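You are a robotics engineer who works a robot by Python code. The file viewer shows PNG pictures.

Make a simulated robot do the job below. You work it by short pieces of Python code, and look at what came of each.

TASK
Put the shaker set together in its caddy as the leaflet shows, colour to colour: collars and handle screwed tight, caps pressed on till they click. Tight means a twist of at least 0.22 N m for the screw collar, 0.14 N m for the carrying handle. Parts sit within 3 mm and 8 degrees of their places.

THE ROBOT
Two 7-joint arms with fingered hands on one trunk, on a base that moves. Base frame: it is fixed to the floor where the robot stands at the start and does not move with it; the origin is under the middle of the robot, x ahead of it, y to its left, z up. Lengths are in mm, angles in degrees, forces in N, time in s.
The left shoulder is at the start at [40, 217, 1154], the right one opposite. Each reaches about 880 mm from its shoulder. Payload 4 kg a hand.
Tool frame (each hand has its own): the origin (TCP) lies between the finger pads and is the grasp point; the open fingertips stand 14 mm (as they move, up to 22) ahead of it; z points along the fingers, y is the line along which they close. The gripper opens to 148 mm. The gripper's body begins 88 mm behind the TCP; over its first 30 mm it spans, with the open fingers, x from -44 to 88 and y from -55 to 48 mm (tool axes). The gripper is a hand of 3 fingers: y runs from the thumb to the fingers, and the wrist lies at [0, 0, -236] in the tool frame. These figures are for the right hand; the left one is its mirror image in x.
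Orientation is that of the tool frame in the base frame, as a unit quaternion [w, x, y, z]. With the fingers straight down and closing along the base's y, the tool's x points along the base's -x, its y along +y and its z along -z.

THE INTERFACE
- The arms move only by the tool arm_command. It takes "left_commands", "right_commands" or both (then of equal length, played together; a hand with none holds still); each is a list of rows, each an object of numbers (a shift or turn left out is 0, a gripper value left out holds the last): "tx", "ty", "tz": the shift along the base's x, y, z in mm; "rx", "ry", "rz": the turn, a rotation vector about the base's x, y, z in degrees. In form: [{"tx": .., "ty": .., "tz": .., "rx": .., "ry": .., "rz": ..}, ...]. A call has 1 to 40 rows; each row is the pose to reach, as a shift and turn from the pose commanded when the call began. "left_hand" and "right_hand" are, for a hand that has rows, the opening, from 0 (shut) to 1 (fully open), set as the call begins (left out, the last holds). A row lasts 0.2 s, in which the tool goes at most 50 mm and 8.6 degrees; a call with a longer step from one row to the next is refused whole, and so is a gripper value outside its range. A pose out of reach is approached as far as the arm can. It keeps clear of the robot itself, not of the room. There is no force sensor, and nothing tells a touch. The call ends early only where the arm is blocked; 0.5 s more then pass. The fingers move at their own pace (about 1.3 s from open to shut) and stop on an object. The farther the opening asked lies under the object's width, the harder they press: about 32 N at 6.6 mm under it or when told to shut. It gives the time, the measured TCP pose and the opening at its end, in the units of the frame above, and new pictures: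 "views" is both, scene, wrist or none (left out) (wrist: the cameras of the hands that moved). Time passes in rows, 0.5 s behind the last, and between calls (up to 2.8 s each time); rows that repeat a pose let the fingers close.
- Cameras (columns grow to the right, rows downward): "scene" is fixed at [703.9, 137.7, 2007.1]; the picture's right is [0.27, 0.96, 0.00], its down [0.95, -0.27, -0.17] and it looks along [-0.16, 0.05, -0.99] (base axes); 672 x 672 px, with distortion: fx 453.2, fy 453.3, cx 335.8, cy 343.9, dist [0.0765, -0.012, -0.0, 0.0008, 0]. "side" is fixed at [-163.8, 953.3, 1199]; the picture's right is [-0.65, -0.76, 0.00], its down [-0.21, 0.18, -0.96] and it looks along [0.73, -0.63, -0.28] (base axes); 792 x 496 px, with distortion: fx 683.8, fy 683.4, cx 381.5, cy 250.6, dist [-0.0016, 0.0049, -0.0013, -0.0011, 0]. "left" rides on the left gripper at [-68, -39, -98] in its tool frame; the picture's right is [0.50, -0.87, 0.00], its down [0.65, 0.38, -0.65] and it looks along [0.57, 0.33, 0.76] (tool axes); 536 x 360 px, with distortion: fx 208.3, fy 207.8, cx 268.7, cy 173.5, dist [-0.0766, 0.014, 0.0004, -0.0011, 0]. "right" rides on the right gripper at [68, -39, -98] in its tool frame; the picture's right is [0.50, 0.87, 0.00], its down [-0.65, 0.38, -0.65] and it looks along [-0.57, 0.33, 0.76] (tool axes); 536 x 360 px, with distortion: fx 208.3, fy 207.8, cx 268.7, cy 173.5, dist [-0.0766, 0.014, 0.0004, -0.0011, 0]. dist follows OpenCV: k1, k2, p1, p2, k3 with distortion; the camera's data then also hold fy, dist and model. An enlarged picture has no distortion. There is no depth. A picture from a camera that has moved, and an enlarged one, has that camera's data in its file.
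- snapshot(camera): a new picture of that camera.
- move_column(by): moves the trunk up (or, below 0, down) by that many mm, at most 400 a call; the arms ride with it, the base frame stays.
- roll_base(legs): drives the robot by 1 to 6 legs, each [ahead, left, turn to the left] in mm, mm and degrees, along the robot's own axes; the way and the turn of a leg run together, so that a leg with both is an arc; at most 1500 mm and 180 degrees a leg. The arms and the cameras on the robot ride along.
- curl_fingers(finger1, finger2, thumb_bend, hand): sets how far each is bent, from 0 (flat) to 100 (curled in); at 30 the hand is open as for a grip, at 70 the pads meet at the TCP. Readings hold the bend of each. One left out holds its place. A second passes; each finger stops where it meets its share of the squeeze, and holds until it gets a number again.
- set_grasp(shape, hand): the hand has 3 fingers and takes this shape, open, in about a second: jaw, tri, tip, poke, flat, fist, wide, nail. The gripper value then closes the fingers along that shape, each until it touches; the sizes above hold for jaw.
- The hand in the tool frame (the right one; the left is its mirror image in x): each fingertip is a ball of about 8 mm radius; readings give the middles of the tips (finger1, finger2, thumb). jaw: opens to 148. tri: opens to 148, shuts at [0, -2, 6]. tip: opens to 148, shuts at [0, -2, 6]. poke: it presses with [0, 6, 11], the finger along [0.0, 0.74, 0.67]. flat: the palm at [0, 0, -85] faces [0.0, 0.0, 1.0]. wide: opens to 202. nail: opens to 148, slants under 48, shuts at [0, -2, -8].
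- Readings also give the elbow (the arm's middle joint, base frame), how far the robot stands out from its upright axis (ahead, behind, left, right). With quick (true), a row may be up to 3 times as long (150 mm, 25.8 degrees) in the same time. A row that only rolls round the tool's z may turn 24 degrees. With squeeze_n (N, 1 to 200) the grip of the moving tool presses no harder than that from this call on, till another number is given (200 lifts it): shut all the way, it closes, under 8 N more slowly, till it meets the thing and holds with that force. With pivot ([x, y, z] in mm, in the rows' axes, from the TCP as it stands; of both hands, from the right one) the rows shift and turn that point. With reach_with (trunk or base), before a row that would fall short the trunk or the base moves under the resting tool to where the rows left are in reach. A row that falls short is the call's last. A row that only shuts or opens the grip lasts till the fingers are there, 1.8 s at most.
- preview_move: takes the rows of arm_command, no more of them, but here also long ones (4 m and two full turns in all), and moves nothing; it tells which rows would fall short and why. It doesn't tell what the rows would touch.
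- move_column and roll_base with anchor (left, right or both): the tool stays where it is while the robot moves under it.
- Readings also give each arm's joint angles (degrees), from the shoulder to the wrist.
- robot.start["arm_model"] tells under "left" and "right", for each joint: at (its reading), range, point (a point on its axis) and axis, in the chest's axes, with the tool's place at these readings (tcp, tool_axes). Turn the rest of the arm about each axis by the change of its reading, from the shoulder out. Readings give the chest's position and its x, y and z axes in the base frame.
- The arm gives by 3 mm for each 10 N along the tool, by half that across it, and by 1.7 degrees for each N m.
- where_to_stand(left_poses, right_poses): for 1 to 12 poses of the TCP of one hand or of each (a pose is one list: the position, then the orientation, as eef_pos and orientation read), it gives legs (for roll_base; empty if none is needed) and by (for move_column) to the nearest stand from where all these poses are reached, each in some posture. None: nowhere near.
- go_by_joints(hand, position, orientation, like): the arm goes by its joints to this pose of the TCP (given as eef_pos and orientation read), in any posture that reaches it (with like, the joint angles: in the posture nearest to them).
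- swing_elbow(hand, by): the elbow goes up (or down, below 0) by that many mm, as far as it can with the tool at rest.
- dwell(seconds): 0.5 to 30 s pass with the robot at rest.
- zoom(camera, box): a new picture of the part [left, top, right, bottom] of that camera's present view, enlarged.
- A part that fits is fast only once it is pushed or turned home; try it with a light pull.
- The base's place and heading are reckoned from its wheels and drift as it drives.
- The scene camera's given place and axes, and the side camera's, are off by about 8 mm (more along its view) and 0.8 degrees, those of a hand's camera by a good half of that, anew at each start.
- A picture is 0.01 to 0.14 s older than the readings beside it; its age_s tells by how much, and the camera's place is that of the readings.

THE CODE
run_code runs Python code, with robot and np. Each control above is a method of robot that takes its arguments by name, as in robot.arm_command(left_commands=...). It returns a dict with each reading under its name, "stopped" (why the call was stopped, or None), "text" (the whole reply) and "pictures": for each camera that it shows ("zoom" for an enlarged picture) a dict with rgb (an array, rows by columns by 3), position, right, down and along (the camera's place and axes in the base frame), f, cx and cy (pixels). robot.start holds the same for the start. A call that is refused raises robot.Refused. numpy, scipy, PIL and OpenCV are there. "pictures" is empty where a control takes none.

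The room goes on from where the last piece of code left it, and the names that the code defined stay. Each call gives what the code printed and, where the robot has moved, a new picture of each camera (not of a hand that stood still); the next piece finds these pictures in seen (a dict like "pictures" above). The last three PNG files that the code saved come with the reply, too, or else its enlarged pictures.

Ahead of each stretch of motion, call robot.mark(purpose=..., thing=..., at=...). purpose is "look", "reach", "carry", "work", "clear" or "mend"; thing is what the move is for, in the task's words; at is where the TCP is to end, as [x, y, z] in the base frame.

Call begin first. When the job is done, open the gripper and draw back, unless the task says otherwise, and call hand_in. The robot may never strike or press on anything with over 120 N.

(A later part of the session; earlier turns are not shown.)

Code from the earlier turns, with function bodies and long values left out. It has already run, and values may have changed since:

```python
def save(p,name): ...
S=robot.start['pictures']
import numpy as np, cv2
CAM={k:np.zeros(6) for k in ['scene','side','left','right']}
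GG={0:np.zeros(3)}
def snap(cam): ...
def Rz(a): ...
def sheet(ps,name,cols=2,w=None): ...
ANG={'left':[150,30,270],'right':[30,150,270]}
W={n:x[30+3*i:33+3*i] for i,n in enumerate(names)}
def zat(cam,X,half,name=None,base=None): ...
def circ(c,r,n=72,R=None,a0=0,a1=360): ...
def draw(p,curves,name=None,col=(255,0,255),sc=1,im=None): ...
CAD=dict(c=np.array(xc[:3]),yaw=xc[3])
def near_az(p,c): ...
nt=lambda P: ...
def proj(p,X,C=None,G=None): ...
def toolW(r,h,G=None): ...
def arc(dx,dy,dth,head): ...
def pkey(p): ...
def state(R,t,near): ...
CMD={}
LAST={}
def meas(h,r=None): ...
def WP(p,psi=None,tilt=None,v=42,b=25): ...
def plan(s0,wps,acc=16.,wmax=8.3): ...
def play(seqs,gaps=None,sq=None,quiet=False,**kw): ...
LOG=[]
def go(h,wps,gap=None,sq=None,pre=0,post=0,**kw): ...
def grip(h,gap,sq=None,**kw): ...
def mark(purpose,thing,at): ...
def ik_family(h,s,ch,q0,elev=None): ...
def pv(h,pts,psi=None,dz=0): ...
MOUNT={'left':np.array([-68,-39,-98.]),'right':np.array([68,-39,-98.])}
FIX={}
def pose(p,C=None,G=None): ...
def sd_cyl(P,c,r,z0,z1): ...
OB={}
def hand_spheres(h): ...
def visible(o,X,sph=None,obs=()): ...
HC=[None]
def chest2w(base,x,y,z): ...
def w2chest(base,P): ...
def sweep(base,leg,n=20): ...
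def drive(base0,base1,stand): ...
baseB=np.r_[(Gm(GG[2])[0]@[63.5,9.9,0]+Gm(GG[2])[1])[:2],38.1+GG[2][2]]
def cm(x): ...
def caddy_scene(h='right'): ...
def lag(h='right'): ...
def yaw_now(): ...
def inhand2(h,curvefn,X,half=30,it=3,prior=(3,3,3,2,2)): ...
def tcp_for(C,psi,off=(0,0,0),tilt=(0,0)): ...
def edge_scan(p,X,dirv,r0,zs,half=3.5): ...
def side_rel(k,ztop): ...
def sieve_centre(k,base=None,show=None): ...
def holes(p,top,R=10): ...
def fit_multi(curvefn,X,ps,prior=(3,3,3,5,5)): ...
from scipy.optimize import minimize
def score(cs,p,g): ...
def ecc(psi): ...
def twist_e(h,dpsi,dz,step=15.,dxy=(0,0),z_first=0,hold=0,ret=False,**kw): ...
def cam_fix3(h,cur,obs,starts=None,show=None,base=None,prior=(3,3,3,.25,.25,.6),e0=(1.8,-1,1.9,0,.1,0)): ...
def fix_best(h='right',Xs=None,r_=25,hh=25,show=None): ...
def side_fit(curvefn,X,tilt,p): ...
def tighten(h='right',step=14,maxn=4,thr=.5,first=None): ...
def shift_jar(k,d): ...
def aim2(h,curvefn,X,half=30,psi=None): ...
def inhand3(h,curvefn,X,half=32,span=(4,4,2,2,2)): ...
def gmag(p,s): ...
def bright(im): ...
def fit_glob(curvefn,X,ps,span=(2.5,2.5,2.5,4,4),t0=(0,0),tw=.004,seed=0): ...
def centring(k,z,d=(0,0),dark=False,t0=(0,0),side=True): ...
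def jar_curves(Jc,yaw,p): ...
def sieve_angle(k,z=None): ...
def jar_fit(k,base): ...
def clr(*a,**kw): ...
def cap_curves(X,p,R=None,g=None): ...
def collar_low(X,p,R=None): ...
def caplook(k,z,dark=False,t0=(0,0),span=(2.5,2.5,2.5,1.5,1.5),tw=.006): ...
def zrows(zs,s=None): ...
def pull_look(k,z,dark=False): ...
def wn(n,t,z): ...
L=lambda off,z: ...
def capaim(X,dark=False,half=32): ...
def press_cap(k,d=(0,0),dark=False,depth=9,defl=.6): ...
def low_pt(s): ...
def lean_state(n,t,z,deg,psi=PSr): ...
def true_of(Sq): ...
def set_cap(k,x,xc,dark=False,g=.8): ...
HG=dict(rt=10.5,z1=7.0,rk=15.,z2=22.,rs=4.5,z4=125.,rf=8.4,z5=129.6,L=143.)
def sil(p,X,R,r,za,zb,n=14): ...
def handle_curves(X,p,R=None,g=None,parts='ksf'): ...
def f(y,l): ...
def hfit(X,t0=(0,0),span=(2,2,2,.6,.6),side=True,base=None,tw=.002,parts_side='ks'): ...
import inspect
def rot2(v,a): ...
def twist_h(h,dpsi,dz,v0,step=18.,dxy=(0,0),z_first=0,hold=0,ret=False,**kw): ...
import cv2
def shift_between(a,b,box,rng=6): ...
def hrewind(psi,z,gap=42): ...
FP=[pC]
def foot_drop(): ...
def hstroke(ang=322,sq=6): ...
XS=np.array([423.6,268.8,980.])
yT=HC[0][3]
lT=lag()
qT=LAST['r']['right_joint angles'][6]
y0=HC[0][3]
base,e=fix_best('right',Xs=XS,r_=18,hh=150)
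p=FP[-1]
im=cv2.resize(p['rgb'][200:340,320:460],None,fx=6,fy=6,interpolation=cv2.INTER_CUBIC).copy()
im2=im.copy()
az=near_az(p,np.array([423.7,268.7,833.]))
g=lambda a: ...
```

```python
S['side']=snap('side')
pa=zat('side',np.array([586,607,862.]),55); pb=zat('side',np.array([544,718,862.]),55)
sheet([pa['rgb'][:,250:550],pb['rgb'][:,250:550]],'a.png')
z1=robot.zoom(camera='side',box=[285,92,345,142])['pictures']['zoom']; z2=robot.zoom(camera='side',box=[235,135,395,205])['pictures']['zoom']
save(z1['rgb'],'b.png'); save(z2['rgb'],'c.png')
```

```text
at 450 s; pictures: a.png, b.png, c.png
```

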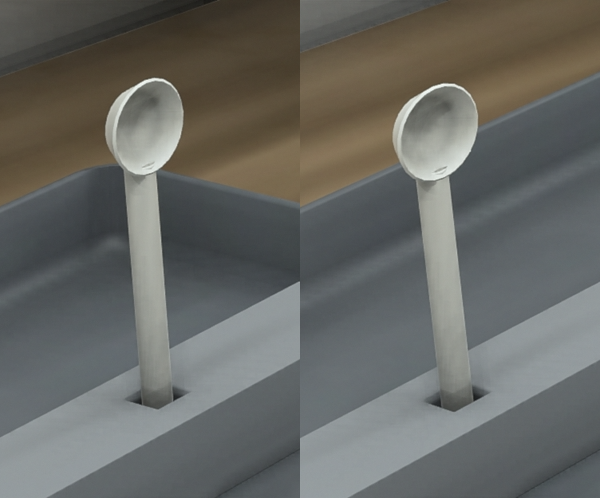

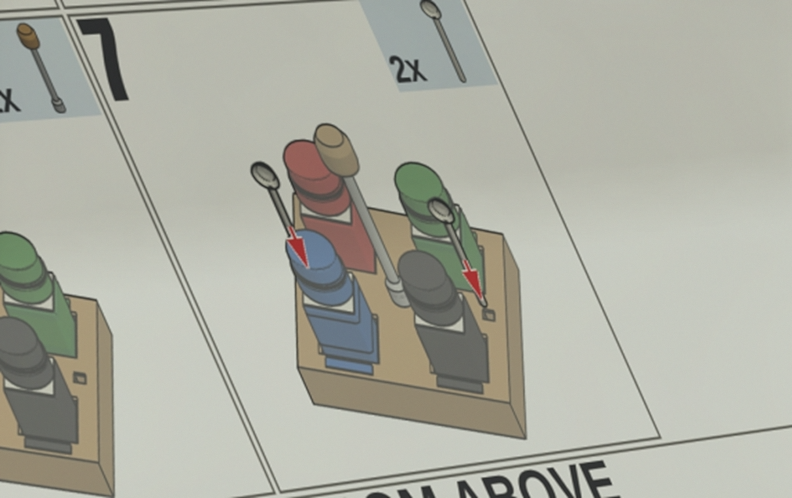

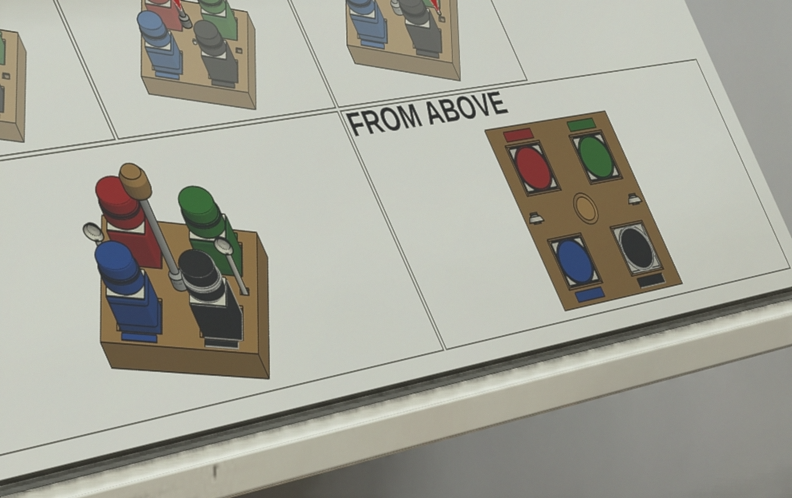

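```python
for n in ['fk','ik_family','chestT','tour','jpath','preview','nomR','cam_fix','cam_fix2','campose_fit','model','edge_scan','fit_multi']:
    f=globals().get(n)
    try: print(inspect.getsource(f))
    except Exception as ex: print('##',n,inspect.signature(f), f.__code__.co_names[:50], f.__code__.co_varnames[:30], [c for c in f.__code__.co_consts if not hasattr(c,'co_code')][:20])
print(sorted(W.keys()))
print(ANG, MOUNT, CAM)
for L in LOG:
    if L.get('stand') in (0,1) and 'left_joint angles' in L:
        pass
idx=[i for i,L in enumerate(LOG) if L.get('stand')==1]
for i in idx[::5]:
    L=LOG[i]; s=state(*toolW(L,'left'),110); print(i,np.round(s[:4]),L['left_joint angles'],L['chest position'][2])
```

```text
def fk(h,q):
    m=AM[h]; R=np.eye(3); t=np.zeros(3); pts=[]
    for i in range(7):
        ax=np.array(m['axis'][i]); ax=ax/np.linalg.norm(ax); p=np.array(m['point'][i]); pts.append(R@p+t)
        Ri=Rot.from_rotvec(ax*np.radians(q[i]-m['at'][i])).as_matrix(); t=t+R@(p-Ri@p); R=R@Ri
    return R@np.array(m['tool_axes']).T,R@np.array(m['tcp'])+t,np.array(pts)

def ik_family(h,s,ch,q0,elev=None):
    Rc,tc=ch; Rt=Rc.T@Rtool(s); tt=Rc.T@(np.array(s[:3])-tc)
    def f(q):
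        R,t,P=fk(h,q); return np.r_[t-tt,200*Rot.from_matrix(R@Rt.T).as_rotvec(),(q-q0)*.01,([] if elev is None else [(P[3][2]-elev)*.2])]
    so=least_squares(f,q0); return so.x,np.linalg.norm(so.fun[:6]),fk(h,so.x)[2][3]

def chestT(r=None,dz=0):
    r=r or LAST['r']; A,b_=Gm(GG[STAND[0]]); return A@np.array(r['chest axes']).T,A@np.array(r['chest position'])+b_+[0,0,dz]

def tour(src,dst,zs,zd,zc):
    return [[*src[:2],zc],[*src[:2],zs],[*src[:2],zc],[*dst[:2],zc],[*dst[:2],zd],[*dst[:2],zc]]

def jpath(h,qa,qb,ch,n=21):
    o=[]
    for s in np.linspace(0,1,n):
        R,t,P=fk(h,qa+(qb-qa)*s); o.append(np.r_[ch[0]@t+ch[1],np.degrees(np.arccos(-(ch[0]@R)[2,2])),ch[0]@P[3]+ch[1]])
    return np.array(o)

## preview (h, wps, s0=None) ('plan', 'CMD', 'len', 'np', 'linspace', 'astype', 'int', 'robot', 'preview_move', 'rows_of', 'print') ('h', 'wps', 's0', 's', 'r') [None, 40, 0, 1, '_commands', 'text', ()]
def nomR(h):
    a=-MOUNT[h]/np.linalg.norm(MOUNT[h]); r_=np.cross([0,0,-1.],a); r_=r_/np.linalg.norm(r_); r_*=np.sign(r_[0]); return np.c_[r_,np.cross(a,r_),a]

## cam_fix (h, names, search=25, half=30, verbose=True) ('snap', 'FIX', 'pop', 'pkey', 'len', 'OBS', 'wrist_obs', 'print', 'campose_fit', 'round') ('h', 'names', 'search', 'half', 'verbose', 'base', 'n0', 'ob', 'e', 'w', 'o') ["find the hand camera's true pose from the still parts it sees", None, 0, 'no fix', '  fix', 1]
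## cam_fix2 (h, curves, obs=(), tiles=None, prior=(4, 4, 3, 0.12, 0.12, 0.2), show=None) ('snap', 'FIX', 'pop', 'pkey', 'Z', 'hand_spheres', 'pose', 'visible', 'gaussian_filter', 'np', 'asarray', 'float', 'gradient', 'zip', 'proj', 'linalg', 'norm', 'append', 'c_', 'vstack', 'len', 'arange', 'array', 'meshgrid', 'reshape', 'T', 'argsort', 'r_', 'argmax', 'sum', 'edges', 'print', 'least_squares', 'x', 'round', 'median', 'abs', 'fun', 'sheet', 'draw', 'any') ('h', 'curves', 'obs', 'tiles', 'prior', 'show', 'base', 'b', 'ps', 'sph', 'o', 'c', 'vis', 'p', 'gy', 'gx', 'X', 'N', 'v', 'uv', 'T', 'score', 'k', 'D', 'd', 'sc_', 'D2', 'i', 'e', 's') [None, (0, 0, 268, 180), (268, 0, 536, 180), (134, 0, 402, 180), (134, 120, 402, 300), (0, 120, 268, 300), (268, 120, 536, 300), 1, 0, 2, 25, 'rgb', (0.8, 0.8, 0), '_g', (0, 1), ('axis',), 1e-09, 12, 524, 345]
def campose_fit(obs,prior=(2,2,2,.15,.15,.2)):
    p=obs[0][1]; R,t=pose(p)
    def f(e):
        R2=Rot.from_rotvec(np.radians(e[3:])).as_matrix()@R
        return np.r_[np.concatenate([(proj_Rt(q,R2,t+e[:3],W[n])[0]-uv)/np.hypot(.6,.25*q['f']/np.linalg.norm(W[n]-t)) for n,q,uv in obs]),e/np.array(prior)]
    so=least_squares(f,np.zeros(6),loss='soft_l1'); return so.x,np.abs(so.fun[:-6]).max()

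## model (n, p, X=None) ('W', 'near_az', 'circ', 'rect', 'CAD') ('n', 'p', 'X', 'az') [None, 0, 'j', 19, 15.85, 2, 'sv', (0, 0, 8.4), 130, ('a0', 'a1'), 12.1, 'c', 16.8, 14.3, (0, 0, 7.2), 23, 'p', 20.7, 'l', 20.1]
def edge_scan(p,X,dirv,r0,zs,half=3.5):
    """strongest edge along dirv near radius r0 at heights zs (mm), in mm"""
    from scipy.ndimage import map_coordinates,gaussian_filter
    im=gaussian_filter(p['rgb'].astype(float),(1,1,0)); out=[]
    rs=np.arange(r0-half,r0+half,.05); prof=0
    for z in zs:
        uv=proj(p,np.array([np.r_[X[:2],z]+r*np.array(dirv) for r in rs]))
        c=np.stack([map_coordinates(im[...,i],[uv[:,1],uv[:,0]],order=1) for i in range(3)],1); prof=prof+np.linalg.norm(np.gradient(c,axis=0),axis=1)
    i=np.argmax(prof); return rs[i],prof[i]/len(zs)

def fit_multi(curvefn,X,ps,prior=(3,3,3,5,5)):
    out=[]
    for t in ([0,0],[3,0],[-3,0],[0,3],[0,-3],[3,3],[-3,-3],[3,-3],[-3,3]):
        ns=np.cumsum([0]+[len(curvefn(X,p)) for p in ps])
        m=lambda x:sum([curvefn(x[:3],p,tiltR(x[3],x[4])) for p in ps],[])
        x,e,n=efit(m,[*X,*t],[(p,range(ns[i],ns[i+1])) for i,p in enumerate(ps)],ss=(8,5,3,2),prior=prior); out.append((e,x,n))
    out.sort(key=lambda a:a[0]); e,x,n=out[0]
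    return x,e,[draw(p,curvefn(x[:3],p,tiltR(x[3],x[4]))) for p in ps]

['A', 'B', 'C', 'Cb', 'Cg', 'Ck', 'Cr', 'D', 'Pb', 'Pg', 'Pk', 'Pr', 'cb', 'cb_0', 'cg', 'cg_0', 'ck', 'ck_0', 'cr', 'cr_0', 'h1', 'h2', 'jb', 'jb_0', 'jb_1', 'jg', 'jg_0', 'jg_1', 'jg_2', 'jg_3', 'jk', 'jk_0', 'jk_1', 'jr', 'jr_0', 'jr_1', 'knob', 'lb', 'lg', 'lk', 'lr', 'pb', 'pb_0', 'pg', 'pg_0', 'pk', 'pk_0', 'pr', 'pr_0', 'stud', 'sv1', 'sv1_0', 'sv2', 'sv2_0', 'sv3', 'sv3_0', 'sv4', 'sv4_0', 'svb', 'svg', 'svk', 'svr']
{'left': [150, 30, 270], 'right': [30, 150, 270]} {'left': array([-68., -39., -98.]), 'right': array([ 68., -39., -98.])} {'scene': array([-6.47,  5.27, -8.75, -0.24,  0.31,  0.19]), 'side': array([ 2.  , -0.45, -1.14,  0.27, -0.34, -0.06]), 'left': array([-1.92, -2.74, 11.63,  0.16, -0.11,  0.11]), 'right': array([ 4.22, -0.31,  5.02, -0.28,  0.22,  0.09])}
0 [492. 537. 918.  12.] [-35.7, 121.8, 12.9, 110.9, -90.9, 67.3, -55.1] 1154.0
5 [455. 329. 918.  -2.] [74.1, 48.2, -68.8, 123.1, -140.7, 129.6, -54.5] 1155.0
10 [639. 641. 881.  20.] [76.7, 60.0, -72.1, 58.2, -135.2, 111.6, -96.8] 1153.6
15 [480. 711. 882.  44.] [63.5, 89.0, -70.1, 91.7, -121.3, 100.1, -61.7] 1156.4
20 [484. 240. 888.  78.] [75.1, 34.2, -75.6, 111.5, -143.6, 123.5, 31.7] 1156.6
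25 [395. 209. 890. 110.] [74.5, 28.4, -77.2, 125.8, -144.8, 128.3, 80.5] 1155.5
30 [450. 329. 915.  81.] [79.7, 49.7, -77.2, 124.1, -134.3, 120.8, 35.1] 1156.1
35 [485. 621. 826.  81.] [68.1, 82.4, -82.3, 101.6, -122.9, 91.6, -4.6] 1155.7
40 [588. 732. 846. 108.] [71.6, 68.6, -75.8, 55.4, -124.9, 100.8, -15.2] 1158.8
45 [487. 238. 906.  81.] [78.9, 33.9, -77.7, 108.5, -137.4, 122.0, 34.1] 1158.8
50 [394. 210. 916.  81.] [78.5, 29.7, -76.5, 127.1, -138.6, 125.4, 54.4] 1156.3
at 450 s; pictures: none, as the robot has not moved
```

```python
def chest_at(b,z=1150): return Rz(b[2]),np.array([*(np.array(b[:2])+(Rz(b[2])@[4,1,0])[:2]),z])
q0=np.array([75,60,-75,110,-130,115,0.])
tg={'A':(584,607,900,110),'B':(542,719,900,110),'h1':(351.7,242.7,908,199),'h1up':(351.7,242.7,1000,199),'h2':(495,293.2,908,199)}
for b in [(2.2,196.8,-12),(10,160,-12),(20,130,-12),(15,150,0),(5,190,5),(5,190,14),(20,130,0),(0,210,14)]:
    print(b,'n',round(nt(np.array([b[0],b[1],0]))[0]))
    for k,s in tg.items():
        q00=q0.copy(); q00[6]=150 if k[0]=='h' else 0
        o=[]
        for el in (-60,20):
            q,e,el_=ik_family('left',np.r_[s,0,0],chest_at(b),q00,elev=el); o.append((np.round(q).astype(int).tolist(),round(e,1)))
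        print('   ',k,o)
```

```text
(2.2, 196.8, -12) n 51
    A [([64, 65, -53, 78, -148, 126, -3], np.float64(0.0)), ([99, 67, -107, 78, -115, 99, 12], np.float64(0.0))]
    B [([50, 73, -36, 73, -150, 126, -19], np.float64(0.0)), ([106, 77, -115, 73, -114, 99, -4], np.float64(0.0))]
    h1 [([78, 33, -77, 136, -138, 127, 177], np.float64(0.0)), ([94, 34, -96, 136, -122, 102, 191], np.float64(0.0))]
    h1up [([77, 26, -54, 133, -164, 177, 141], np.float64(0.1)), ([92, 32, -73, 133, -122, 128, 178], np.float64(0.0))]
    h2 [([76, 41, -72, 110, -142, 127, 142], np.float64(0.0)), ([94, 42, -98, 110, -120, 102, 157], np.float64(0.0))]
(10, 160, -12) n 49
    A [([61, 67, -49, 76, -149, 126, -9], np.float64(0.0)), ([101, 70, -109, 76, -114, 99, 7], np.float64(0.0))]
    B [([48, 73, -32, 67, -152, 126, -27], np.float64(0.0)), ([108, 78, -118, 67, -113, 99, -11], np.float64(0.0))]
    h1 [([77, 39, -76, 141, -137, 127, 176], np.float64(0.0)), ([94, 40, -97, 141, -123, 102, 190], np.float64(0.0))]
    h1up [([76, 31, -51, 138, -158, 174, 144], np.float64(0.0)), ([92, 38, -71, 138, -120, 128, 177], np.float64(0.0))]
    h2 [([75, 47, -70, 114, -141, 127, 140], np.float64(0.0)), ([95, 48, -98, 114, -120, 102, 155], np.float64(0.0))]
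(20, 130, -12) n 51
    A [([58, 69, -45, 74, -149, 126, -13], np.float64(0.0)), ([102, 72, -111, 74, -114, 99, 2], np.float64(0.0))]
    B [([45, 74, -27, 62, -154, 127, -33], np.float64(0.0)), ([110, 79, -121, 62, -111, 99, -16], np.float64(0.0))]
    h1 [([76, 45, -75, 145, -136, 127, 175], np.float64(0.0)), ([95, 46, -98, 145, -123, 102, 188], np.float64(0.0))]
    h1up [([75, 36, -48, 142, -152, 171, 146], np.float64(0.0)), ([92, 44, -70, 142, -117, 127, 176], np.float64(0.0))]
    h2 [([73, 52, -69, 117, -141, 127, 139], np.float64(0.0)), ([95, 53, -99, 117, -121, 102, 153], np.float64(0.0))]
(15, 150, 0) n 52
    A [([73, 48, -58, 63, -154, 127, -15], np.float64(0.0)), ([96, 51, -106, 63, -112, 99, 1], np.float64(0.0))]
    B [([69, 55, -49, 54, -159, 128, -33], np.float64(0.0)), ([97, 58, -110, 54, -109, 98, -16], np.float64(0.0))]
    h1 [([78, 28, -78, 133, -138, 127, 167], np.float64(0.0)), ([94, 29, -96, 133, -122, 102, 181], np.float64(0.0))]
    h1up [([77, 21, -56, 131, -167, 178, 130], np.float64(0.1)), ([92, 28, -73, 131, -123, 128, 168], np.float64(0.0))]
    h2 [([77, 32, -73, 104, -143, 128, 133], np.float64(0.0)), ([94, 34, -97, 104, -119, 102, 148], np.float64(0.0))]
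(5, 190, 5) n 52
    A [([76, 37, -60, 58, -157, 127, -14], np.float64(0.0)), ([95, 39, -105, 58, -110, 98, 3], np.float64(0.0))]
    B [([73, 46, -54, 54, -160, 128, -29], np.float64(0.0)), ([96, 48, -108, 54, -109, 98, -11], np.float64(0.0))]
    h1 [([79, 17, -80, 123, -140, 127, 164], np.float64(0.0)), ([93, 17, -95, 123, -121, 102, 178], np.float64(0.0))]
    h1up [([78, 11, -59, 121, -174, 179, 124], np.float64(0.3)), ([92, 16, -75, 121, -126, 129, 164], np.float64(0.0))]
    h2 [([79, 19, -75, 95, -145, 128, 131], np.float64(0.0)), ([93, 21, -97, 95, -119, 102, 146], np.float64(0.0))]
(5, 190, 14) n 52
    A [([77, 17, -47, 40, -175, 130, -27], np.float64(0.0)), ([95, 21, -111, 40, -101, 97, -6], np.float64(0.0))]
    B [([75, 24, -34, 35, -188, 131, -44], np.float64(0.1)), ([95, 29, -117, 35, -96, 97, -20], np.float64(0.0))]
    h1 [([79, 8, -80, 116, -141, 127, 157], np.float64(0.0)), ([93, 8, -95, 116, -121, 102, 171], np.float64(0.0))]
    h1up [([79, 2, -61, 114, -178, 179, 116], np.float64(0.4)), ([92, 7, -75, 114, -129, 129, 157], np.float64(0.0))]
    h2 [([79, 8, -75, 85, -148, 128, 124], np.float64(0.0)), ([93, 9, -97, 85, -117, 101, 140], np.float64(0.0))]
(20, 130, 0) n 51
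    A [([72, 50, -57, 61, -155, 127, -19], np.float64(0.0)), ([96, 52, -106, 61, -111, 98, -2], np.float64(0.0))]
    B [([69, 55, -46, 50, -163, 128, -38], np.float64(0.0)), ([98, 58, -111, 50, -107, 98, -20], np.float64(0.0))]
    h1 [([78, 32, -77, 135, -138, 127, 166], np.float64(0.0)), ([94, 33, -96, 135, -122, 102, 180], np.float64(0.0))]
    h1up [([77, 25, -54, 133, -164, 177, 130], np.float64(0.1)), ([92, 31, -73, 133, -122, 128, 167], np.float64(0.0))]
    h2 [([77, 35, -73, 106, -143, 128, 132], np.float64(0.0)), ([94, 37, -97, 106, -120, 102, 147], np.float64(0.0))]
(0, 210, 14) n 52
    A [([77, 16, -49, 41, -174, 130, -25], np.float64(0.0)), ([95, 19, -111, 41, -102, 97, -4], np.float64(0.0))]
    B [([76, 25, -43, 39, -178, 130, -38], np.float64(0.0)), ([95, 29, -113, 39, -100, 97, -16], np.float64(0.0))]
    h1 [([79, 4, -81, 113, -142, 127, 157], np.float64(0.0)), ([93, 5, -95, 113, -120, 102, 171], np.float64(0.0))]
    h1up [([79, -1, -62, 111, -180, 179, 115], np.float64(0.4)), ([92, 4, -76, 111, -129, 129, 157], np.float64(0.0))]
    h2 [([79, 4, -75, 82, -149, 129, 124], np.float64(0.0)), ([93, 5, -97, 82, -117, 101, 140], np.float64(0.0))]
at 450 s; pictures: none, as the robot has not moved
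```

```python
tg={'A':(584,607,900,-70),'B':(542,719,900,-70),'Bup':(542,719,960,-70),'h1':(351.7,242.7,908,19),'h1up':(351.7,242.7,1000,19),'h2':(495,293.2,908,19)}
for b in [(2.2,196.8,-12),(-10,260,-20),(-20,300,-20),(-25,310,-30),(-35,360,-25),(-45,400,-20),(-45,400,-30),(0,220,-30)]:
    print(b,'n',round(nt(np.array([b[0],b[1],0]))[0]))
    for k,s in tg.items():
        q00=q0.copy(); q00[6]=0 if k[0]=='h' else -160
        o=[]
        for el in (-50,20):
            q,e,el_=ik_family('left',np.r_[s,0,0],chest_at(b),q00,elev=el); o.append((np.round(q).astype(int).tolist(),float(round(e,1))))
        print('   ',k,o)
```

```text
(2.2, 196.8, -12) n 51
    A [([68, 66, -59, 78, -143, 122, -181], 0.0), ([99, 67, -107, 78, -115, 99, -168], 0.0)]
    B [([54, 74, -44, 73, -145, 122, -197], 0.0), ([106, 77, -115, 73, -114, 99, -184], 0.0)]
    Bup [([57, 71, -31, 72, -169, 147, -215], 0.0), ([102, 77, -97, 72, -128, 117, -193], 0.0)]
    h1 [([80, 33, -80, 136, -135, 123, 0], 0.0), ([94, 34, -96, 136, -122, 102, 11], 0.0)]
    h1up [([78, 27, -56, 133, -151, 163, -26], 0.0), ([92, 32, -73, 133, -122, 128, -2], 0.0)]
    h2 [([78, 42, -75, 110, -139, 124, -35], 0.0), ([94, 42, -98, 110, -120, 102, -23], 0.0)]
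(-10, 260, -20) n 55
    A [([60, 72, -52, 88, -141, 122, -170], 0.0), ([103, 74, -111, 88, -117, 99, -158], 0.0)]
    B [([19, 81, -10, 86, -142, 122, -185], 0.0), ([141, 85, -149, 86, -116, 99, -173], 0.0)]
    Bup [([30, 79, -8, 85, -161, 145, -202], 0.0), ([132, 86, -127, 85, -127, 117, -181], 0.0)]
    h1 [([80, 32, -80, 132, -136, 123, 6], 0.0), ([94, 32, -96, 132, -122, 102, 17], 0.0)]
    h1up [([78, 25, -57, 130, -154, 164, -21], 0.0), ([92, 31, -73, 130, -123, 128, 4], 0.0)]
    h2 [([78, 42, -75, 110, -139, 124, -28], 0.0), ([94, 43, -98, 110, -120, 102, -16], 0.0)]
(-20, 300, -20) n 55
    A [([65, 68, -59, 88, -141, 122, -165], 0.0), ([100, 70, -107, 88, -117, 99, -153], 0.0)]
    B [([35, 79, -27, 89, -141, 122, -178], 0.0), ([120, 83, -128, 89, -117, 99, -166], 0.0)]
    Bup [([42, 77, -21, 88, -159, 145, -195], 0.0), ([113, 84, -108, 88, -127, 117, -175], 0.0)]
    h1 [([80, 26, -80, 125, -137, 124, 4], 0.0), ([93, 26, -96, 125, -121, 102, 16], 0.0)]
    h1up [([79, 20, -59, 123, -160, 166, -25], 0.0), ([92, 25, -75, 123, -126, 129, 2], 0.0)]
    h2 [([79, 36, -76, 104, -140, 124, -28], 0.0), ([94, 37, -98, 104, -119, 102, -16], 0.0)]
(-25, 310, -30) n 52
    A [([31, 80, -24, 95, -140, 122, -163], 0.0), ([124, 84, -131, 95, -118, 99, -151], 0.0)]
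    B [([136, 102, -128, 94, -140, 122, -178], 0.0), ([67, 99, -75, 94, -117, 99, -166], 0.0)]
    Bup [([149, 101, -128, 93, -156, 144, -193], 0.0), ([73, 99, -69, 93, -126, 117, -174], 0.0)]
    h1 [([79, 36, -79, 131, -136, 123, 10], 0.0), ([94, 36, -97, 131, -122, 102, 22], 0.0)]
    h1up [([78, 29, -56, 129, -155, 164, -17], 0.0), ([92, 35, -74, 129, -124, 128, 8], 0.0)]
    h2 [([77, 48, -73, 111, -139, 124, -23], 0.0), ([95, 49, -99, 111, -120, 102, -11], 0.0)]
(-35, 360, -25) n 55
    A [([65, 69, -58, 91, -140, 122, -158], 0.0), ([100, 71, -107, 91, -117, 99, -145], 0.0)]
    B [([24, 80, -17, 95, -140, 122, -169], 0.0), ([131, 85, -139, 95, -118, 99, -157], 0.0)]
    Bup [([34, 78, -14, 94, -156, 144, -185], 0.0), ([123, 85, -118, 94, -126, 117, -166], 0.0)]
    h1 [([80, 23, -80, 117, -138, 124, 4], 0.0), ([93, 23, -96, 117, -121, 102, 16], 0.0)]
    h1up [([79, 17, -59, 115, -166, 168, -29], 0.0), ([92, 22, -76, 115, -128, 129, 1], 0.0)]
    h2 [([79, 33, -75, 98, -141, 124, -27], 0.0), ([94, 34, -98, 98, -119, 102, -14], 0.0)]
(-45, 400, -20) n 55
    A [([74, 56, -67, 85, -142, 122, -156], 0.0), ([96, 57, -104, 85, -116, 99, -143], 0.0)]
    B [([62, 71, -55, 92, -140, 122, -164], 0.0), ([102, 73, -109, 92, -117, 99, -152], 0.0)]
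    Bup [([62, 69, -43, 92, -157, 145, -180], 0.0), ([99, 74, -93, 92, -126, 117, -161], 0.0)]
    h1 [([81, 12, -80, 104, -140, 124, -4], 0.0), ([93, 12, -96, 104, -119, 102, 9], 0.0)]
    h1up [([80, 6, -60, 102, -178, 173, -42], 0.1), ([92, 11, -76, 102, -132, 130, -6], 0.0)]
    h2 [([80, 20, -75, 84, -144, 125, -33], 0.0), ([94, 20, -98, 84, -117, 101, -19], 0.0)]
(-45, 400, -30) n 55
    A [([62, 71, -55, 94, -140, 122, -153], 0.0), ([102, 73, -109, 94, -117, 99, -141], 0.0)]
    B [([183, 99, -176, 99, -139, 122, -164], 0.0), ([-7, 94, 0, 99, -118, 99, -152], 0.1)]
    Bup [([17, 80, 3, 98, -154, 144, -179], 0.0), ([-5, 93, 10, 98, -126, 117, -160], 0.1)]
    h1 [([80, 23, -79, 113, -138, 124, 4], 0.0), ([93, 24, -96, 113, -120, 102, 16], 0.0)]
    h1up [([79, 18, -59, 111, -170, 169, -31], 0.0), ([92, 23, -76, 111, -130, 129, 1], 0.0)]
    h2 [([79, 34, -75, 95, -141, 124, -25], 0.0), ([94, 35, -98, 95, -119, 102, -13], 0.0)]
(0, 220, -30) n 54
    A [([151, 100, -143, 92, -140, 122, -175], 0.0), ([53, 96, -61, 92, -117, 99, -163], 0.0)]
    B [([121, 107, -110, 85, -142, 122, -194], 0.0), ([76, 106, -85, 85, -116, 99, -181], 0.0)]
    Bup [([129, 106, -105, 84, -161, 145, -210], 0.0), ([80, 106, -76, 84, -127, 117, -190], 0.0)]
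    h1 [([77, 48, -76, 147, -134, 123, 14], 0.0), ([95, 49, -98, 147, -124, 102, 25], 0.0)]
    h1up [([76, 41, -49, 144, -140, 160, -7], 0.0), ([92, 47, -69, 144, -116, 127, 13], 0.0)]
    h2 [([71, 63, -67, 124, -137, 124, -25], 0.0), ([97, 64, -101, 124, -121, 102, -13], 0.0)]
at 450 s; pictures: none, as the robot has not moved
```

```python
HX=np.array([423.6,268.8,978.7])
def sd_handle(P):
    return np.minimum(sd_cyl(P,HX,16.2,HX[2]-29,HX[2]),sd_cyl(P,HX,5.2,832,HX[2]))
OB['handle']=sd_handle
b0=np.array(baseB,float); b1=np.array([12,165,-2.])
leg=arc(*(b1-b0),b0[2]); print('leg',leg); sw=sweep(b0,leg); print('n of base',np.round([nt(np.r_[b[:2],0])[0] for b in sw[::4]]),sw[-1])
park=chest2w(b0,380,-260,1010); print(park)
s0=CMD['right']
wpsR=[WP([s0[0],s0[1],1016],90,v=22,b=18),WP(park+[0,0,6],90,v=42)]
Sq=plan(s0,wpsR); print(len(Sq)); print(np.round(Sq[:6],1))
for g_ in (60,100,148): print(g_,clr('right',np.vstack([s0,Sq]),g_))
print(pv('right',[Sq[3],Sq[-1]]))
for b in sw[::5]:
    print(np.round(b), 'R',np.round(nt(chest2w(b,380,-260,1016))),'L',np.round(nt(chest2w(b,*w2chest(b0,CMD['left'])))))
tg={'A':(584,607,900,50),'B':(542,719,900,50),'Bup':(542,719,960,50),'h1':(351.7,242.7,908,139),'h1up':(351.7,242.7,1000,139),'h2':(495,293.2,908,139)}
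for k,s in tg.items():
    q00=q0.copy(); q00[6]=100 if k[0]=='h' else -60
    print('   ',k,[(np.round(q).astype(int).tolist(),float(round(e,1))) for q,e,_ in [ik_family('left',np.r_[s,0,0],chest_at(b1),q00,elev=el) for el in (-40,20)]])
```

```text
leg [2.1389292190489413, 165.53156014457653, -39.73442533504378]
n of base [60. 50. 44. 42. 45. 52.] [ 12.   165.01  -2.  ]
[ 519.43   36.89 1010.  ]
11
[[ 420.7  268.5  979.4   90.     0.     0. ]
 [ 420.7  268.5  999.5   90.     0.     0. ]
 [ 424.   260.7 1014.2   90.     0.     0. ]
 [ 431.6  243.  1016.    90.     0.     0. ]
 [ 443.8  214.2 1016.    90.     0.     0. ]
 [ 459.1  178.4 1016.    90.     0.     0. ]]
60 clear [(9.4, 'handle', 'f2.0', (0.0)), (43.2, 'topb', 'f0.0', (0.0)), (45.1, 'topk', 'f2.0', (0.0))]
100 clear [(21.8, 'handle', 'f1.0', (4.8)), (42.9, 'topb', 'f0.0', (0.0)), (43.2, 'topk', 'f2.0', (0.0))]
148 clear [(21.8, 'handle', 'f1.0', (5.5)), (42.9, 'topb', 'f0.0', (0.0)), (43.9, 'topk', 'f2.0', (0.0))]
every row is in reach
[60. 10. 38.] R [ 512.  -93. 1016.] L [ 122.  468. 1010.]
[38. 45. 28.] R [ 478. -130. 1016.] L [ 190.  490. 1010.]
[22. 83. 18.] R [ 438. -161. 1016.] L [ 261.  500. 1010.]
[ 14. 124.   8.] R [ 393. -184. 1016.] L [ 333.  497. 1010.]
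[ 12. 165.  -2.] R [ 344. -199. 1016.] L [ 403.  482. 1010.]
    A [([78, 53, -70, 67, -141, 119, -66], 0.0), ([96, 53, -105, 67, -113, 99, -56], 0.0)]
    B [([74, 61, -64, 59, -143, 119, -82], 0.0), ([98, 62, -109, 59, -111, 98, -72], 0.0)]
    Bup [([73, 58, -45, 59, -171, 143, -101], 0.0), ([95, 62, -90, 59, -130, 117, -81], 0.0)]
    h1 [([82, 28, -83, 133, -133, 120, 114], 0.0), ([94, 28, -96, 133, -122, 102, 123], 0.0)]
    h1up [([81, 23, -60, 130, -146, 156, 92], 0.0), ([92, 27, -73, 130, -123, 128, 110], 0.0)]
    h2 [([81, 34, -79, 105, -136, 121, 80], 0.0), ([94, 34, -97, 105, -120, 102, 90], 0.0)]
at 450 s; pictures: scene, side
```

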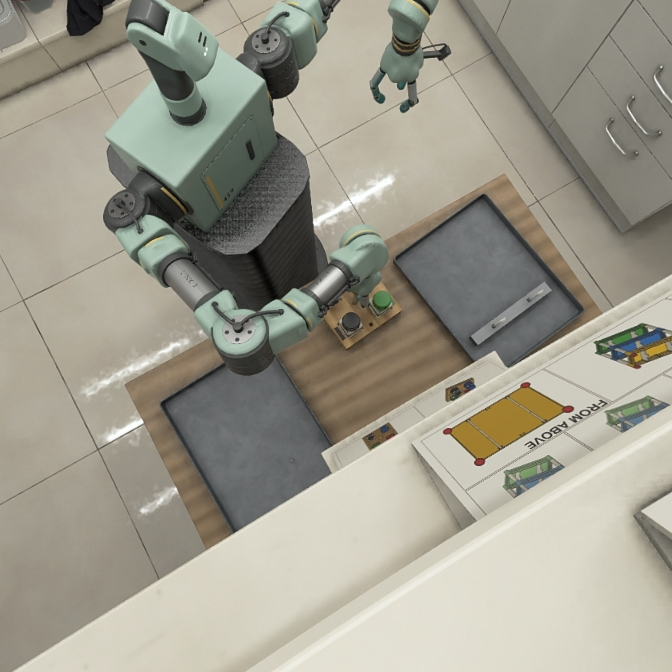

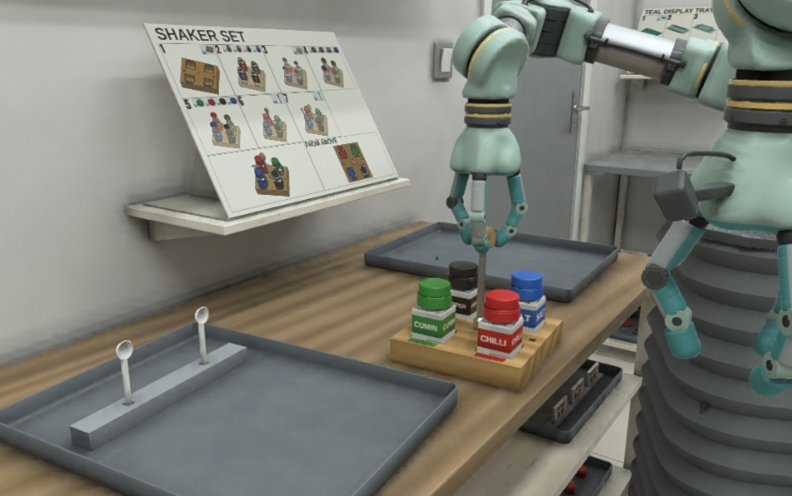

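```python
mark('clear','carrying handle',park+[0,0,6])
r=go('right',wpsR,gap=148,sq=200,pre=2)
S['side']=snap('side'); foot_drop()
```

```text
right t=455.4 at [ 521.45   35.   1017.4    90.12    0.08   -0.08] err [ 2.02 -1.88  1.4   0.12  0.08 -0.08] gap 147.2 tip r [81.53 82.02 81.7 ] z [6.3 6.2 6.1] q [122.2, 56.1, -109.1, 125.1, -104.3, 104.8, 70.3] 
  foot shift px [-0.04, 0.02, 0.999] -> deg 2 foot z 834.61 | caddy ref [-0.0, -0.04, 0.02, -0.05]
at 455 s; pictures: scene, right, side, 2356_zoom.png
```

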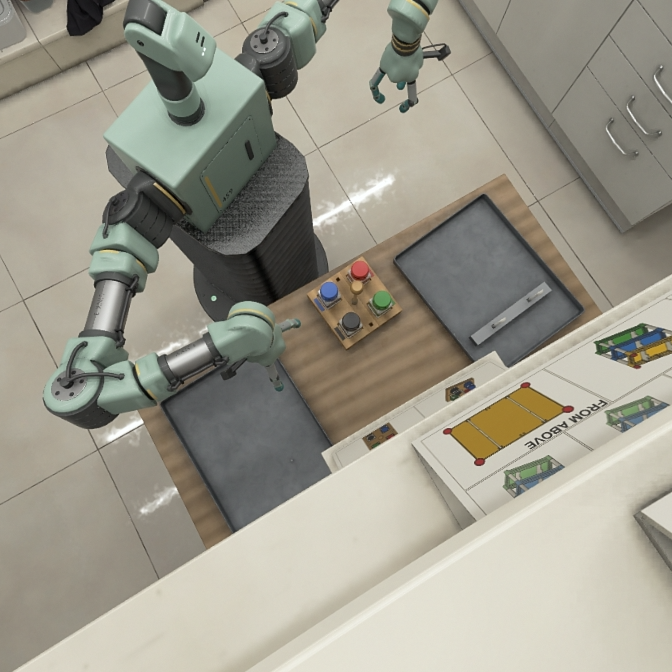

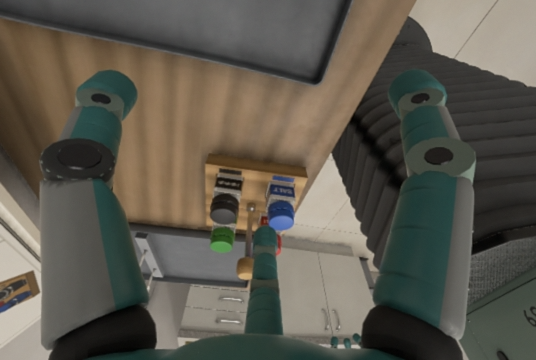

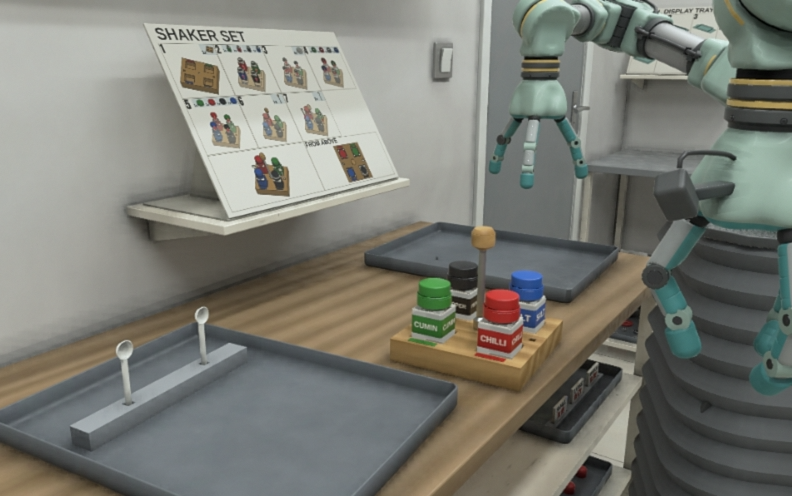

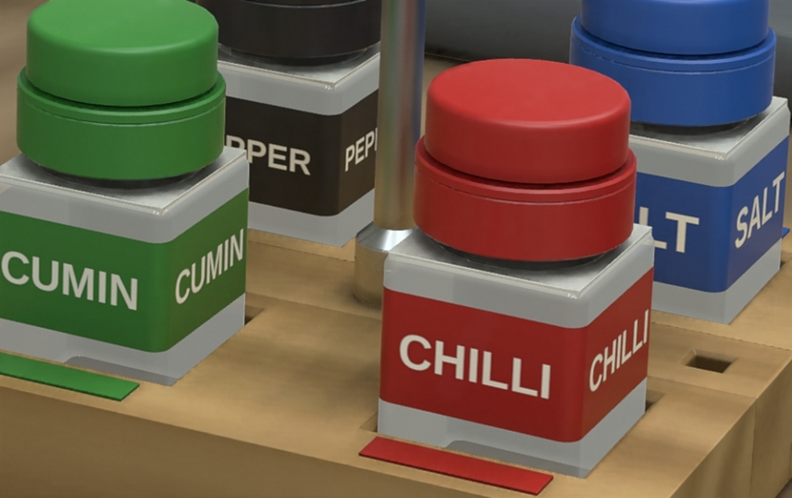

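```python
S['side']=snap('side'); S['scene']=snap('scene')
SP0={'A':np.array([584,607,870.]),'B':np.array([542,718.7,870.])}
SPI={k:[zat('side',X,50),zat('scene',X,30)] for k,X in SP0.items()}
HPI={k:[zat('side',W[k],20),zat('scene',W[k],30)] for k in('h1','h2')}
mark('reach','spoon',chest2w(b1,*w2chest(b0,CMD['left'])))
r=drive(b0,b1,3)
print(CMD)
```

```text
t: 458.1
left_eef_pos: [275.6, 561.8, 1009.5]
left_orientation: [0.0, -0.573, 0.82, -0.001]
left_finger_gap: 48.5
left_shape: jaw
left_bend: [57.0, 57.0, 57.0]
left_fingertips: [[-28.7, 15.3, 6.2], [27.8, 16.4, 6.5], [-0.3, -32.4, 6.5]]
left_joint angles: [98.5, 94.1, -73.7, 137.8, -122.6, 135.8, -22.6]
left_elbow: [77.7, 738.9, 1157.5]
right_eef_pos: [386.6, -117.7, 1017.2]
right_orientation: [0.001, -0.424, 0.906, -0.001]
right_finger_gap: 147.2
right_shape: jaw
right_bend: [30.0, 30.0, 30.0]
right_fingertips: [[70.7, 40.6, 6.3], [-70.8, 41.4, 6.2], [-0.5, -81.7, 6.1]]
right_joint angles: [122.1, 56.1, -109.2, 125.0, -104.3, 104.7, 70.2]
right_elbow: [231.3, -354.6, 1257.2]
trunk travel left (down, up): [-319.0, 187.0]
robot x, y, heading: [16.3, 154.2, -2.0]
stands out: [460.0, 276.0, 653.0, 573.0]
chest position: [17.5, 159.0, 1148.0]
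chest axes: [[0.9993, -0.0365, -0.0029], [0.0365, 0.9993, -0.001], [0.003, 0.0008, 1.0]]
{'left': array([ 275.4 ,  560.48, 1009.5 ,   69.52,   -0.09,   -0.07]), 'right': array([ 382.06, -119.71, 1017.2 ,   49.79,   -0.06,   -0.15])}
at 458 s; pictures: scene, right, left, side, 2365_zoom.png, 2366_zoom.png, 2367_zoom.png
```

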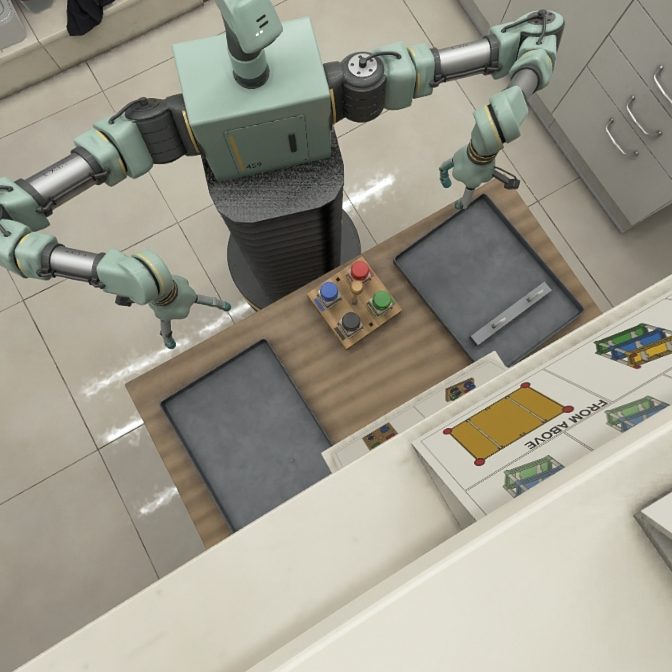

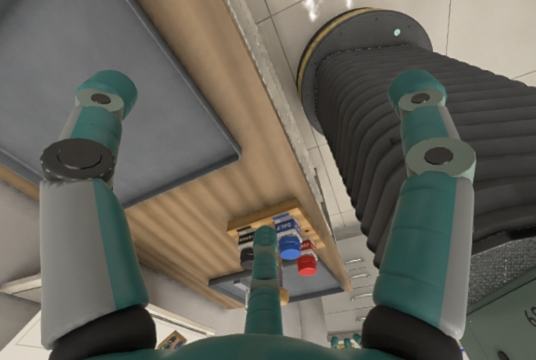

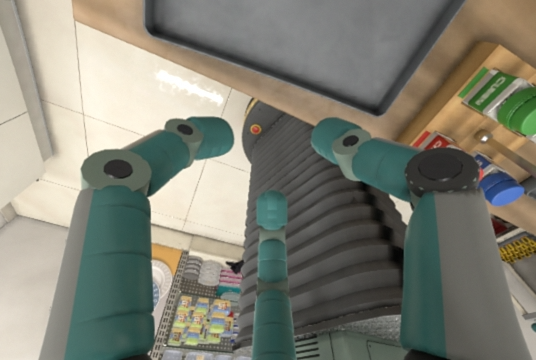

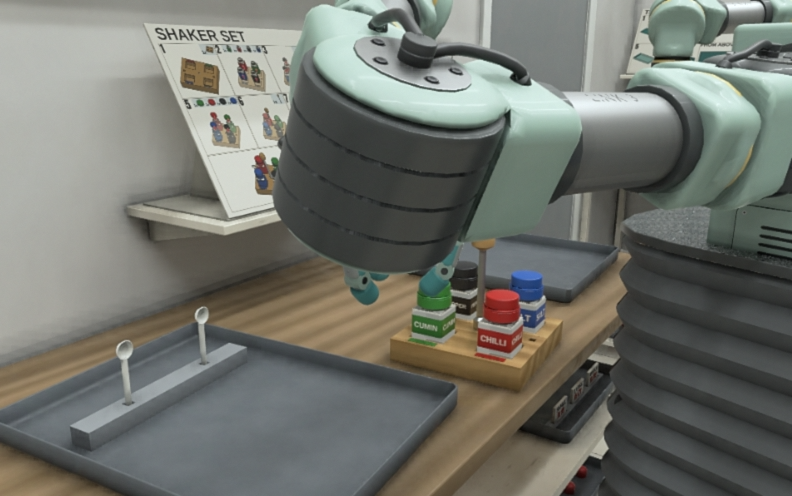

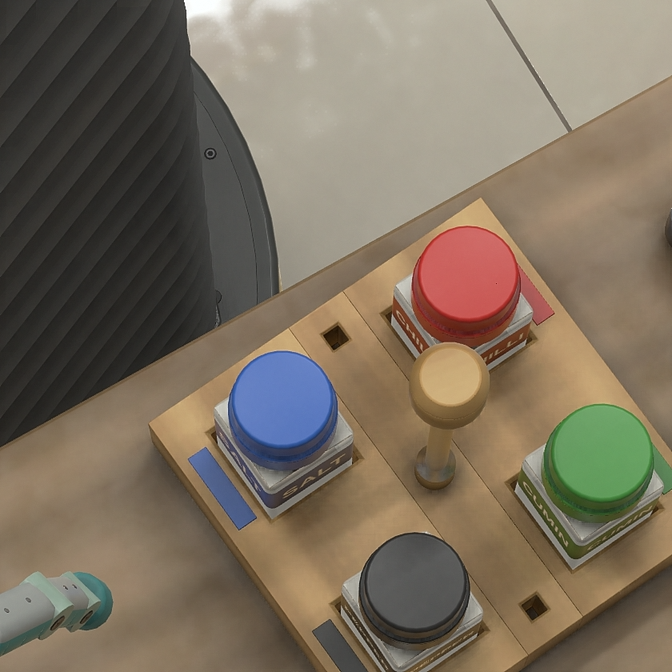

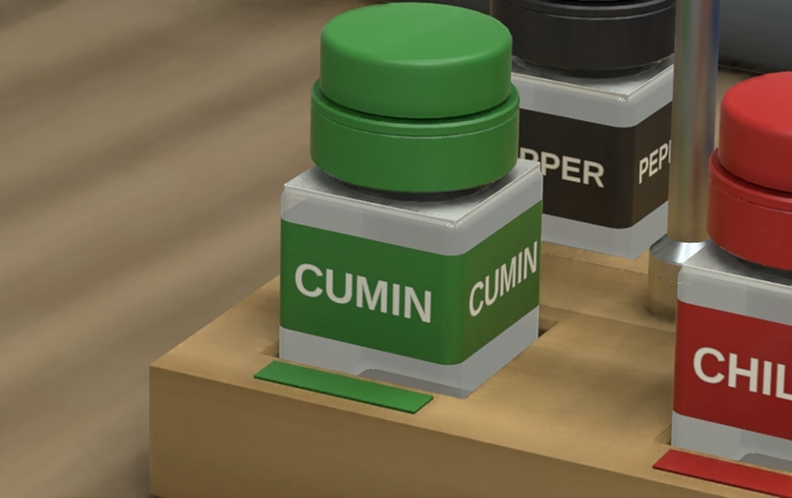

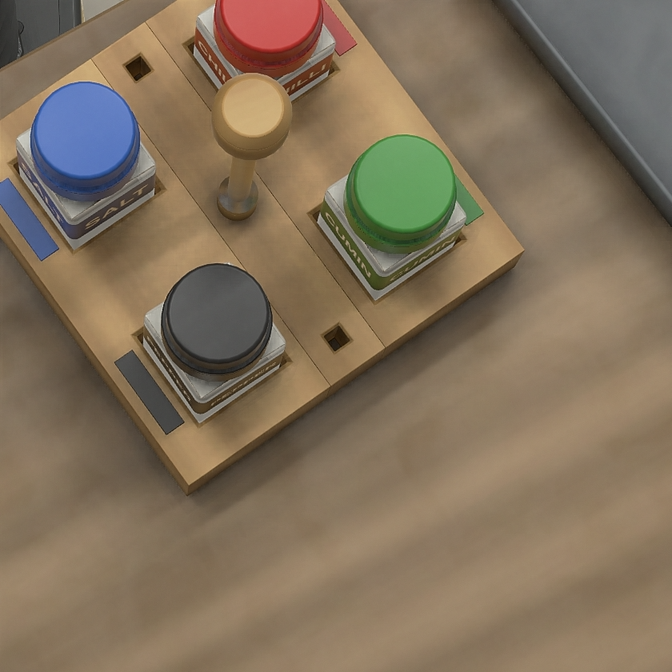

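```python
bl=snap('left'); br=snap('right')
cl,ob_=caddy_scene('left'); cr,_=caddy_scene('right')
pl=zat('left',CAD['c']+[0,0,30],130,base=bl); pr=zat('right',CAD['c']+[0,0,30],130,base=br)
save(np.hstack([draw(pl,cl),draw(pr,cr)]),'a.png')
print(pkey(bl),FIX.get(pkey(bl)))
```

```text
('left', 3, np.float64(335.3), np.float64(612.4), np.float64(1106.4)) None
at 458 s; pictures: a.png
```

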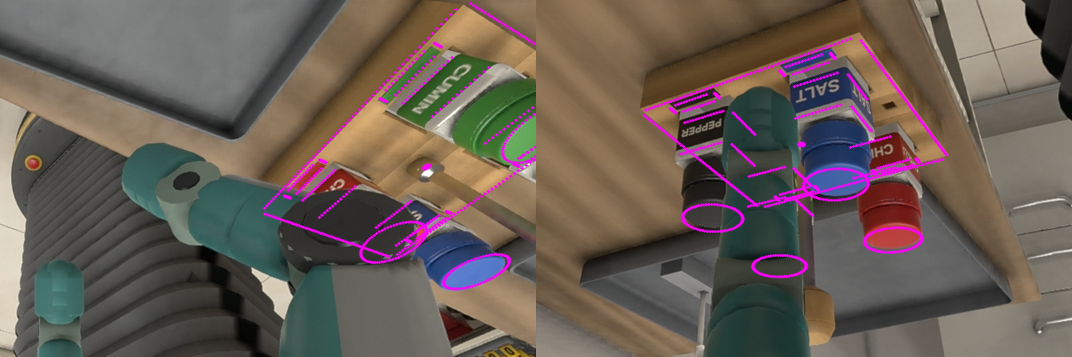

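```python
def vis_curves(h,base,cur,obs):
    o=pose(base)[1]; sph=hand_spheres(h); out=[]
    for c in cur:
        v=visible(o,c,sph,obs); idx=np.where(v)[0]
        for part in np.split(idx,np.where(np.diff(idx)>1)[0]+1):
            if len(part)>=4: out.append(c[part])
    return out
obs_=ob_+[OB['handle']]
def inview(p,cs):
    out=[]
    H,Wd=p['rgb'].shape[:2]
    for c in cs:
        uv=proj(p,c); idx=np.where((uv[:,0]>8)&(uv[:,0]<Wd-8)&(uv[:,1]>8)&(uv[:,1]<H-8))[0]
        for part in np.split(idx,np.where(np.diff(idx)>1)[0]+1):
            if len(part)>=4: out.append(c[part])
    return out
vl=inview(pl,vis_curves('left',bl,cl,obs_)); vr=inview(pr,vis_curves('right',br,cr,obs_))
G0=GG[3].copy(); Gs=[[gmag(p,s) for p in(pl,pr)] for s in(2.5,1.2)]
def fG(g,l):
    GG[3]=G0+g; return -(score(vl,pl,Gs[l][0])+score(vr,pr,Gs[l][1]))
rs=np.random.RandomState(0); c=sorted([rs.uniform(-1,1,3)*[6,6,.8] for i in range(800)],key=lambda g:fG(g,0)); out=[]
for g_ in c[:6]:
    for l in(0,1): r_=minimize(fG,g_,args=(l,),method='Nelder-Mead',options=dict(initial_simplex=np.vstack([g_,g_+np.diag([.6,.6,.1])]),xatol=.01,fatol=1e-5)); g_=r_.x
    out.append((r_.fun,g_))
out.sort(key=lambda a:a[0]); print([(round(a,3),b) for a,b in out]); GG[3]=G0+out[0][1]; print(GG[3])
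save(np.hstack([draw(pl,vl),draw(pr,vr)]),'a.png')
for h in CMD: CMD[h]=meas(h)
print(CMD)
save(np.hstack([SPI['A'][1]['rgb'][186:486,186:486],SPI['B'][1]['rgb'][186:486,186:486]]).repeat(2,0).repeat(2,1),'b.png')
```

```text
[(np.float64(-1.57), array([2.46, 1.91, 0.17])), (np.float64(-1.57), array([2.46, 1.91, 0.17])), (np.float64(-1.57), array([2.46, 1.91, 0.17])), (np.float64(-1.57), array([2.46, 1.91, 0.17])), (np.float64(-1.57), array([2.45, 1.93, 0.17])), (np.float64(-1.57), array([2.43, 1.95, 0.16]))]
[-1.32  2.36 -0.2 ]
{'left': array([ 276.19,  563.22, 1009.5 ,   69.7 ,   -0.09,   -0.07]), 'right': array([ 384.87, -116.65, 1017.2 ,   49.96,   -0.06,   -0.15])}
at 458 s; pictures: a.png, b.png
```

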